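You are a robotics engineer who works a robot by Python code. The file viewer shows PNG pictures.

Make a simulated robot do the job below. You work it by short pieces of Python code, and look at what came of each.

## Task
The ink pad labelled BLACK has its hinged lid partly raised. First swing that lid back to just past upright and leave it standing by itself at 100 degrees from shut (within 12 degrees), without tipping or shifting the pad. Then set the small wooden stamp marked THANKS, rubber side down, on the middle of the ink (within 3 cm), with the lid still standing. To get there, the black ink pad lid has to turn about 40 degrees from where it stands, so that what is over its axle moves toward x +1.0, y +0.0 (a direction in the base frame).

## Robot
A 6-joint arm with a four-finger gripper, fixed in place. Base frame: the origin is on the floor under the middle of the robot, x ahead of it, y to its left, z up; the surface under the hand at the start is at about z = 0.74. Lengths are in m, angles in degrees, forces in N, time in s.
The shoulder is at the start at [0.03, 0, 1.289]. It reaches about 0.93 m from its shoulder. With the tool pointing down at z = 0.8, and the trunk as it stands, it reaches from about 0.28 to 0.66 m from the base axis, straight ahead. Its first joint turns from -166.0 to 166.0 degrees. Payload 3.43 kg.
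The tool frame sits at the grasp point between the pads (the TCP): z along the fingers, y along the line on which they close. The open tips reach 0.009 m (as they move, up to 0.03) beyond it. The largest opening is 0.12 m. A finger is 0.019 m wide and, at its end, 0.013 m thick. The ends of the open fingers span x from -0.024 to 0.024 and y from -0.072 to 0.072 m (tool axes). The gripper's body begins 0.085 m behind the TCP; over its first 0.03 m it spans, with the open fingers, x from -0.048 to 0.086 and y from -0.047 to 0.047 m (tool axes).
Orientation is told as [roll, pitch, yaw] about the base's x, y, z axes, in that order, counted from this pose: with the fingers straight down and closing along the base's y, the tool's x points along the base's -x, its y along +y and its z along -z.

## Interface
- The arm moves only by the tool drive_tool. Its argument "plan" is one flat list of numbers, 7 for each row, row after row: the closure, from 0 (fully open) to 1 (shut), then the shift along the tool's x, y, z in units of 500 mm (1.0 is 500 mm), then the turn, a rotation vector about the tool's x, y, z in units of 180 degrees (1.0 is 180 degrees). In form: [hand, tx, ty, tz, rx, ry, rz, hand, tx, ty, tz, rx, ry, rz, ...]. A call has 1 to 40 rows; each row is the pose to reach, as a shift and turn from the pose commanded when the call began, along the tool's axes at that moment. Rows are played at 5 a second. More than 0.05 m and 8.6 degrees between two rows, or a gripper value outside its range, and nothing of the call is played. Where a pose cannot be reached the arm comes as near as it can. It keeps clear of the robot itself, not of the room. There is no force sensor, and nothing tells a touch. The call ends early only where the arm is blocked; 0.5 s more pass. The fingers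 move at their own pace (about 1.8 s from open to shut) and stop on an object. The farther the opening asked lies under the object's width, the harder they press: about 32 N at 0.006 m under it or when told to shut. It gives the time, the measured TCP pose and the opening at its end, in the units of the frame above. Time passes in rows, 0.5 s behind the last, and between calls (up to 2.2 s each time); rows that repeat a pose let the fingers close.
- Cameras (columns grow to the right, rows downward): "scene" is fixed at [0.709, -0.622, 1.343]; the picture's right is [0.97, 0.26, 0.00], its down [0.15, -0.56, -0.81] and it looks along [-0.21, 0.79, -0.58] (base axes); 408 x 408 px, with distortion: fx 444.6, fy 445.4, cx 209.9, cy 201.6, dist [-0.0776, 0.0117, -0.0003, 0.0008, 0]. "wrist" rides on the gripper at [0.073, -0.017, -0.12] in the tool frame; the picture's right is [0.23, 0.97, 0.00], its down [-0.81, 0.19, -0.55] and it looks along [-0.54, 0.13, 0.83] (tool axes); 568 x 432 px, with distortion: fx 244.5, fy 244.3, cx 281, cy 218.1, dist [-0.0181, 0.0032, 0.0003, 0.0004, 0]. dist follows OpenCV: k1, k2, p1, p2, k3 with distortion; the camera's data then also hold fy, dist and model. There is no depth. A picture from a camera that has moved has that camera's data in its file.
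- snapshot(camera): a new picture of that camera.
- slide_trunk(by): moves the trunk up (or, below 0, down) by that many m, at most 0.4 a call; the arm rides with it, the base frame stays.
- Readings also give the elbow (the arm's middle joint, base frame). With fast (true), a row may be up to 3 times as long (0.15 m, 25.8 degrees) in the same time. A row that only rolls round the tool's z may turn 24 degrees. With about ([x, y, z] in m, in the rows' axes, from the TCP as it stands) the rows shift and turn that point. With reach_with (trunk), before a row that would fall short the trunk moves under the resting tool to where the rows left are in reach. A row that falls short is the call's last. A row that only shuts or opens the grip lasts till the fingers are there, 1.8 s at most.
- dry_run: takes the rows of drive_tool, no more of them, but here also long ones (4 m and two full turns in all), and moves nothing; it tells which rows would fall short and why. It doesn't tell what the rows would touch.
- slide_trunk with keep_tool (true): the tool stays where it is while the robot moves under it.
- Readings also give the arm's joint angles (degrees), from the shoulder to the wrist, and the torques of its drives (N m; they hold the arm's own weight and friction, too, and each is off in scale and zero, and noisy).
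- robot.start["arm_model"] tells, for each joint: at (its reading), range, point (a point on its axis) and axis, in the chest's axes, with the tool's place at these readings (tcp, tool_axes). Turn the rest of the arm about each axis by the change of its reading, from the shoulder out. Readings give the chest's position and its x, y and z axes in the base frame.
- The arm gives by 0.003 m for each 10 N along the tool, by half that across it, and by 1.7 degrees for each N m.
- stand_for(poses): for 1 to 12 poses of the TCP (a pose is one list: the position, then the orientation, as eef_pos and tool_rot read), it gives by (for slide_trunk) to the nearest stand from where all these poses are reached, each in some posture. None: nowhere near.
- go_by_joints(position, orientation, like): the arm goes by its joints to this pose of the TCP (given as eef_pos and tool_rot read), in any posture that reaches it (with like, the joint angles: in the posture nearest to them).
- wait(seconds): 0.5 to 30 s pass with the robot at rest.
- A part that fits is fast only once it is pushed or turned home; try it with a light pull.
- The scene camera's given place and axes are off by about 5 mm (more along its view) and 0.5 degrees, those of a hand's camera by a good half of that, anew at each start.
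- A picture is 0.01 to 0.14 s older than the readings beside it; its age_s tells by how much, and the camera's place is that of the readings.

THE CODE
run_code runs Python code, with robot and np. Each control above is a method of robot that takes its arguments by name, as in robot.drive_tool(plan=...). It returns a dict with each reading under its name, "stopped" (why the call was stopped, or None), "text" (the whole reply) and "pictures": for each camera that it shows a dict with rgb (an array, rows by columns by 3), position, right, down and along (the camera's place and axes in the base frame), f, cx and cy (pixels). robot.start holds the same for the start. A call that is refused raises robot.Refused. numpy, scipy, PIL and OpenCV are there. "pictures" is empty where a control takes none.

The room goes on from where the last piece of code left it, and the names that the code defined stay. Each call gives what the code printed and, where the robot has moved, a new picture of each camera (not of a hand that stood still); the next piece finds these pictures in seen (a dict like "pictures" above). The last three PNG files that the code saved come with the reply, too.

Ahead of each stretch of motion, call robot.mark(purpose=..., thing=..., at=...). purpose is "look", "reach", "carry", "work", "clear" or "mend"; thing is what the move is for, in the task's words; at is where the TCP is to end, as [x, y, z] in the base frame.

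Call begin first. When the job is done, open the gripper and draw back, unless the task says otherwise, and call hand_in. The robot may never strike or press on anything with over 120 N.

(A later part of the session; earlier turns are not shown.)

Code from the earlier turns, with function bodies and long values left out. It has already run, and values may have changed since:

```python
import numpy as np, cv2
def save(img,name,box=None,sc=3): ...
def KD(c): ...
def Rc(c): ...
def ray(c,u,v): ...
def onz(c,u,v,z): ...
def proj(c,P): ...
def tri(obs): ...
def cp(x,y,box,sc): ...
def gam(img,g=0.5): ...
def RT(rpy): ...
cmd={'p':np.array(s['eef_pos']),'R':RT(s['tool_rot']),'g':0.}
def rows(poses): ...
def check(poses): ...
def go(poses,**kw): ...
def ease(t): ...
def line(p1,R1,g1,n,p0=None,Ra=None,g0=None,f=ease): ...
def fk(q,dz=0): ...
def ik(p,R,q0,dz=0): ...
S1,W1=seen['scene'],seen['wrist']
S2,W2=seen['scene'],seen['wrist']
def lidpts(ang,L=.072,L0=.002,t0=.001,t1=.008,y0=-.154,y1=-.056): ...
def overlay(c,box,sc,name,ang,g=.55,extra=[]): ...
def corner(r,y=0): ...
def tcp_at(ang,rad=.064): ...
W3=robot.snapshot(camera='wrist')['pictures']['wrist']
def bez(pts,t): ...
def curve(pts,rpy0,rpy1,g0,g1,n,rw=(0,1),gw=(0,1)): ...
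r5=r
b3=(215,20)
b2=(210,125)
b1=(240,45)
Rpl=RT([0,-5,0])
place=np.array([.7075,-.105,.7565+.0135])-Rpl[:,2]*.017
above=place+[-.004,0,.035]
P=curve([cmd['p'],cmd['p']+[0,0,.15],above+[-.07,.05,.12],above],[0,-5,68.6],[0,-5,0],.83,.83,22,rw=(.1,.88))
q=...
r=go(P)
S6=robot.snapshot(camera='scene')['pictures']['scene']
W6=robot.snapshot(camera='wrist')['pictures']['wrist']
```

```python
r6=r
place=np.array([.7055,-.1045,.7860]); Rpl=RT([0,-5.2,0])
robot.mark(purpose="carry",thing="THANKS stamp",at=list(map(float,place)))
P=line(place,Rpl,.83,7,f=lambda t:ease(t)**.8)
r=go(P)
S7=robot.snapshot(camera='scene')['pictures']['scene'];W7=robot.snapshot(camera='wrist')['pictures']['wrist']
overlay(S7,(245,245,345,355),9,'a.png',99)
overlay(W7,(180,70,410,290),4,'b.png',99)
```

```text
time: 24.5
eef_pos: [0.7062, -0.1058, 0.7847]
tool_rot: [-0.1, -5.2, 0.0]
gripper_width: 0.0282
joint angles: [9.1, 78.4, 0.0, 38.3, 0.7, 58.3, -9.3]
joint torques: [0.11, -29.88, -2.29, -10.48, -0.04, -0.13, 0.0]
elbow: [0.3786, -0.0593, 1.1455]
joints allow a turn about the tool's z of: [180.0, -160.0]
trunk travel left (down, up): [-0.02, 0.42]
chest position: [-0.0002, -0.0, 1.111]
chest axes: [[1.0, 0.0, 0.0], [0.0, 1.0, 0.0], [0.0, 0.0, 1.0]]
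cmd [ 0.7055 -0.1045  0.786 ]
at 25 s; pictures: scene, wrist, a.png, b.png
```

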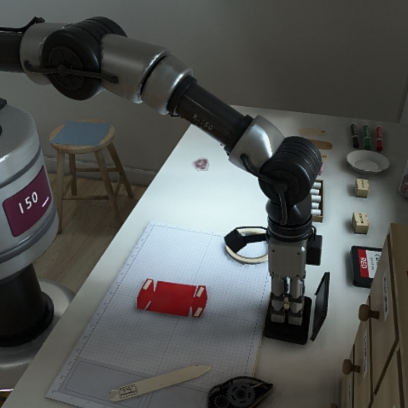

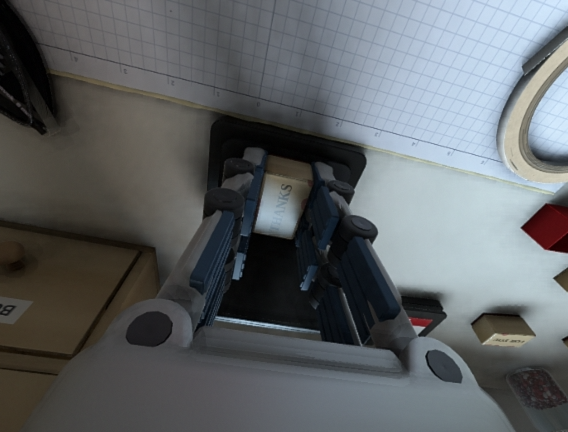

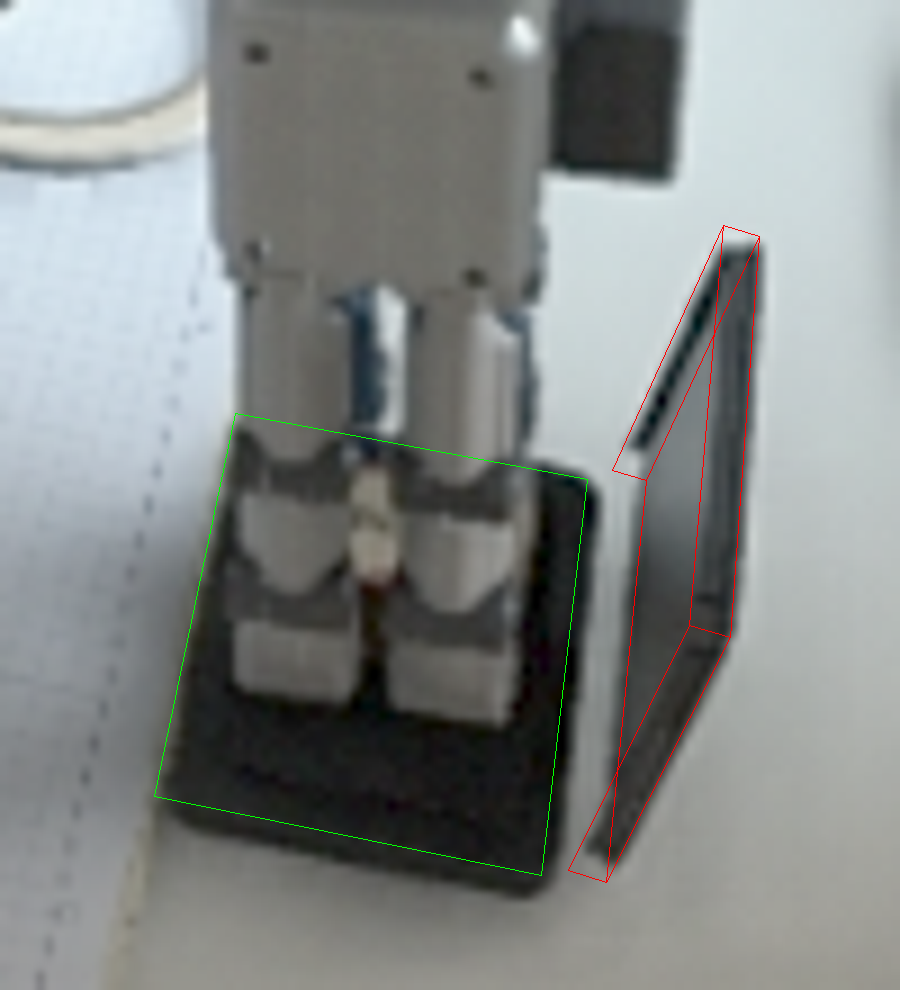

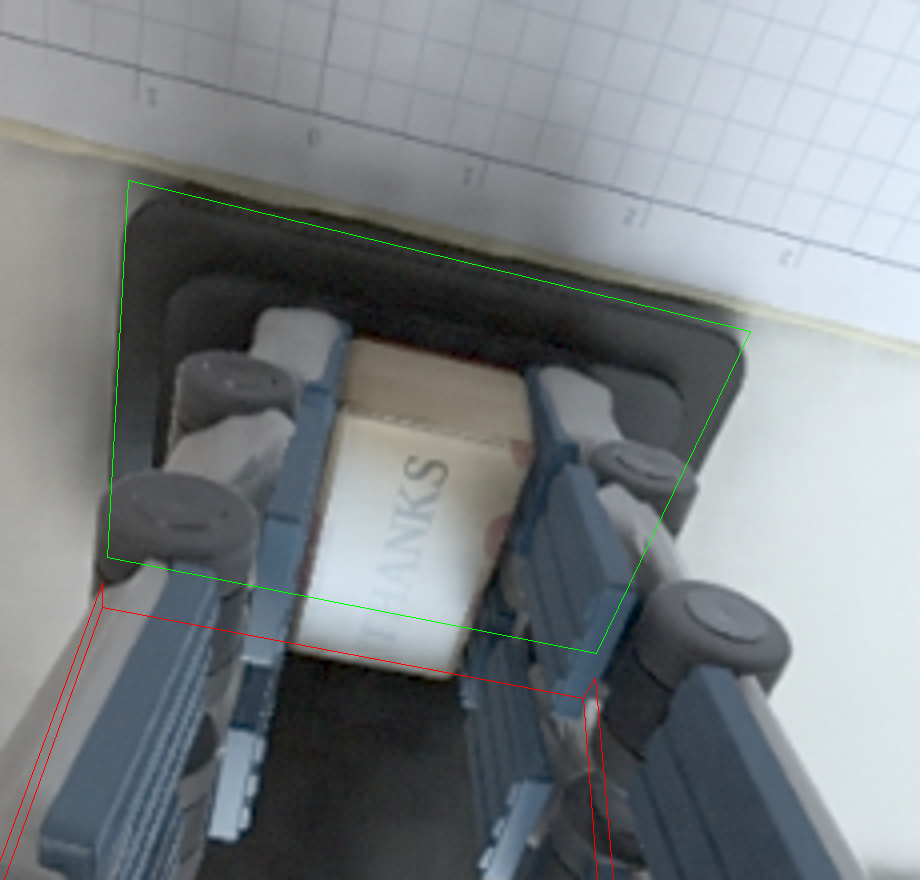

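```python
b7=(180,70)
print('ink c1',tri([(W3,*cp(165,228,b3,6)),(W2,*cp(178,247,b2,8)),(W6,*cp(225,240,b7,4)),(W7,*cp(180,286,b7,4))]))
print('ink c2',tri([(W3,*cp(912,412,b3,6)),(W2,*cp(884,393,b2,8)),(W6,*cp(634,328,b7,4)),(W7,*cp(678,390,b7,4))]))
print('mat 1',tri([(W3,*cp(647,5,b3,6)),(W2,*cp(608,80,b2,8)),(W6,*cp(478,127,b7,4)),(W7,*cp(486,155,b7,4))]))
print('stamp bottom z', .74+r['eef_pos'][2]-r5['eef_pos'][2])
```

```text
ink c1 (array([ 0.6861, -0.1458,  0.751 ]), [array([-0.3,  2.5]), array([-0.6, -0.3]), array([ 2. , -1.6]), array([-1.3,  0.3])])
ink c2 (array([ 0.6837, -0.0661,  0.7522]), [array([0.9, 2.8]), array([-0.7, -0.3]), array([ 1.5, -1.9]), array([-2.1,  0.1])])
mat 1 (array([ 0.6585, -0.1045,  0.7435]), [array([0.4, 0.8]), array([-0.7, -0.2]), array([ 1.5, -0.6]), array([-1.3,  0.3])])
stamp bottom z 0.7526999999999999
at 25 s; pictures: none, as the robot has not moved
```

```python
end=np.array([.63,-.095,.92])
robot.mark(purpose="clear",thing="THANKS stamp",at=list(map(float,end)))
p0=cmd['p'].copy()
P=[(.55,p0,Rpl)]+curve([p0,p0+[-.004,0,.07],p0+[-.02,0,.11],end],[0,-5.2,0],[0,-5.2,0],.55,0,10,gw=(.25,.8))
print(check(P))
r=go(P)
S8=robot.snapshot(camera='scene')['pictures']['scene'];W8=robot.snapshot(camera='wrist')['pictures']['wrist']
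overlay(S8,(245,245,345,355),9,'a.png',99)
overlay(W8,(200,120,380,290),5,'b.png',99)
```

```text
(11, [np.float64(0.02433935553283096), 0])
time: 27.8
eef_pos: [0.6294, -0.0954, 0.9197]
tool_rot: [-0.1, -5.2, -0.2]
gripper_width: 0.1194
joint angles: [9.3, 48.9, 0.0, 74.3, 1.0, 51.7, -9.8]
joint torques: [0.48, -24.55, -1.62, -9.61, 0.21, 0.1, -0.02]
elbow: [0.3167, -0.0442, 1.3146]
joints allow a turn about the tool's z of: [180.0, -160.0]
trunk travel left (down, up): [-0.02, 0.42]
chest position: [-0.0002, -0.0001, 1.111]
chest axes: [[1.0, 0.0, 0.0], [0.0, 1.0, 0.0001], [0.0, -0.0001, 1.0]]
cmd [ 0.63  -0.095  0.92 ]
at 28 s; pictures: scene, wrist, a.png, b.png
```

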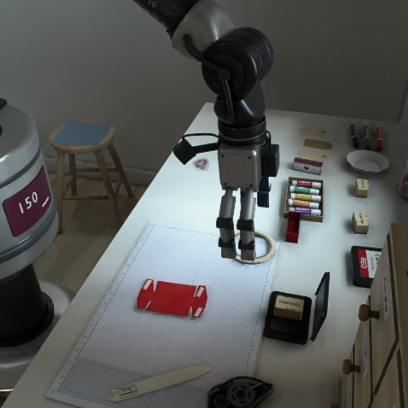

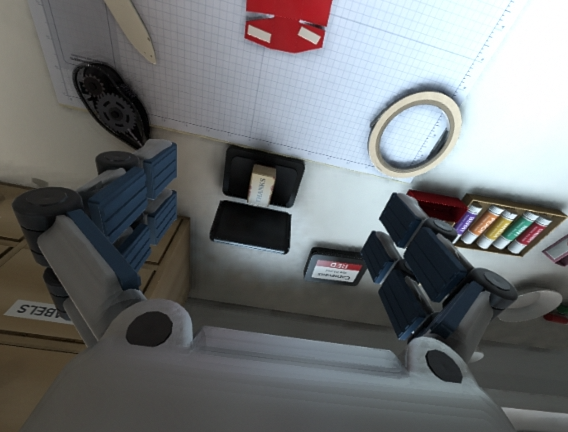

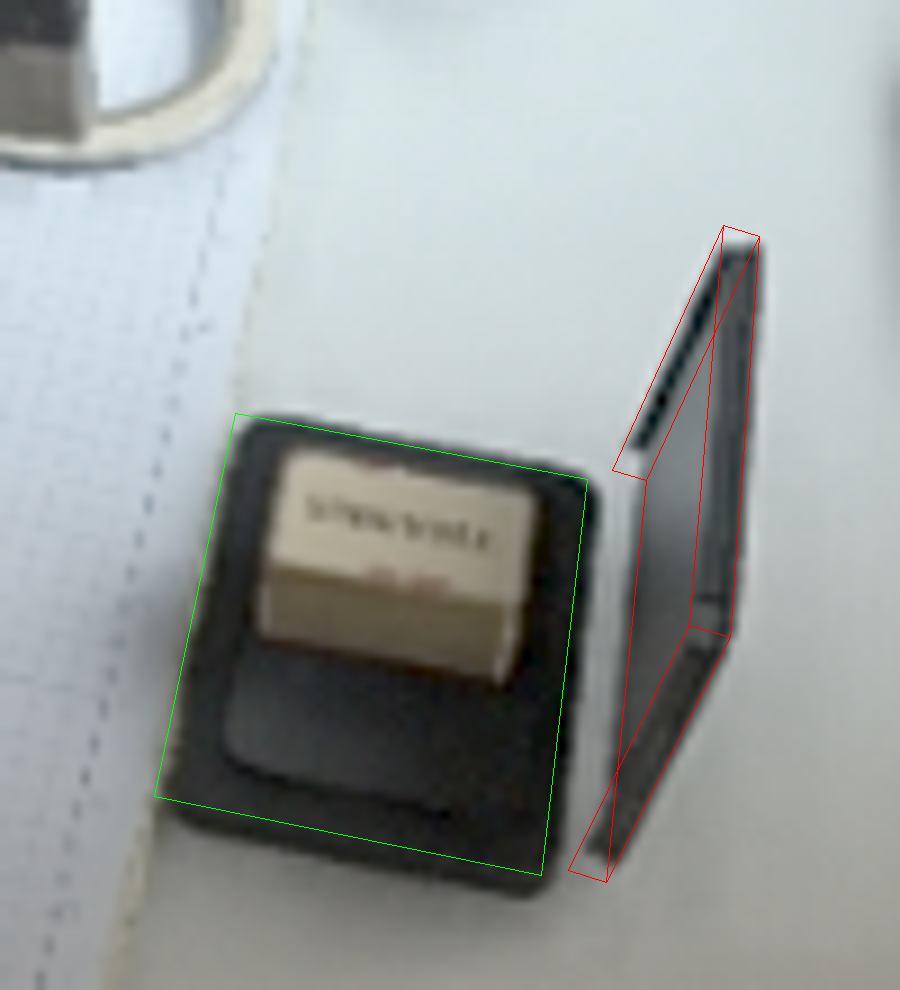

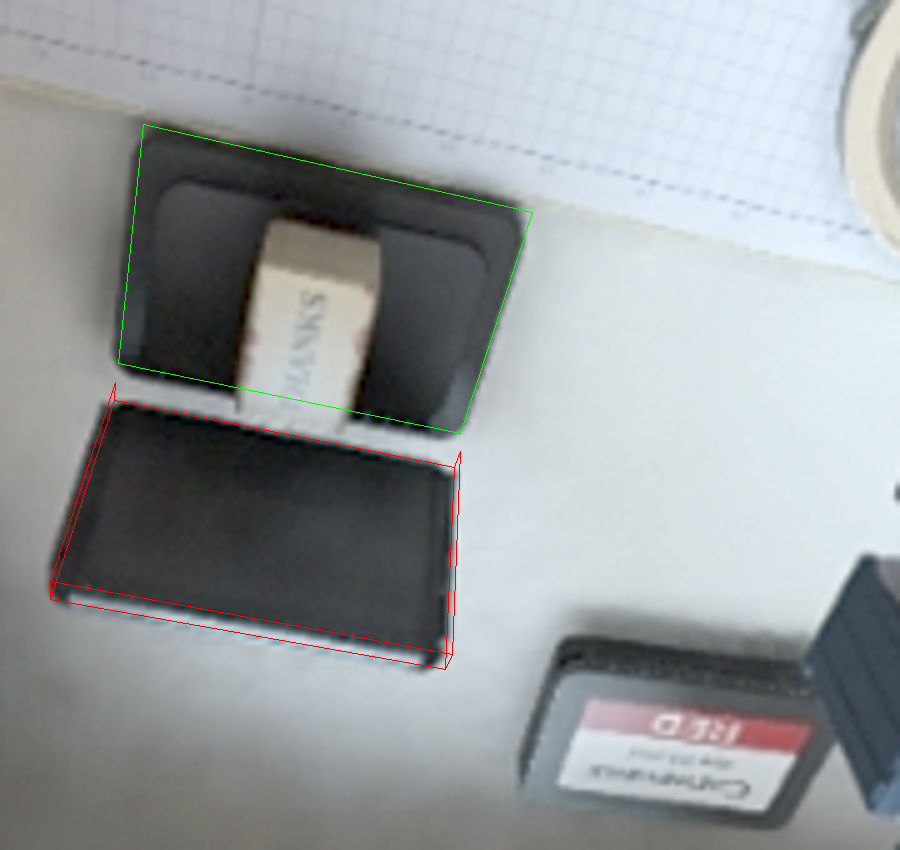

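Request:
hand_in()

```text
Handed in.
```

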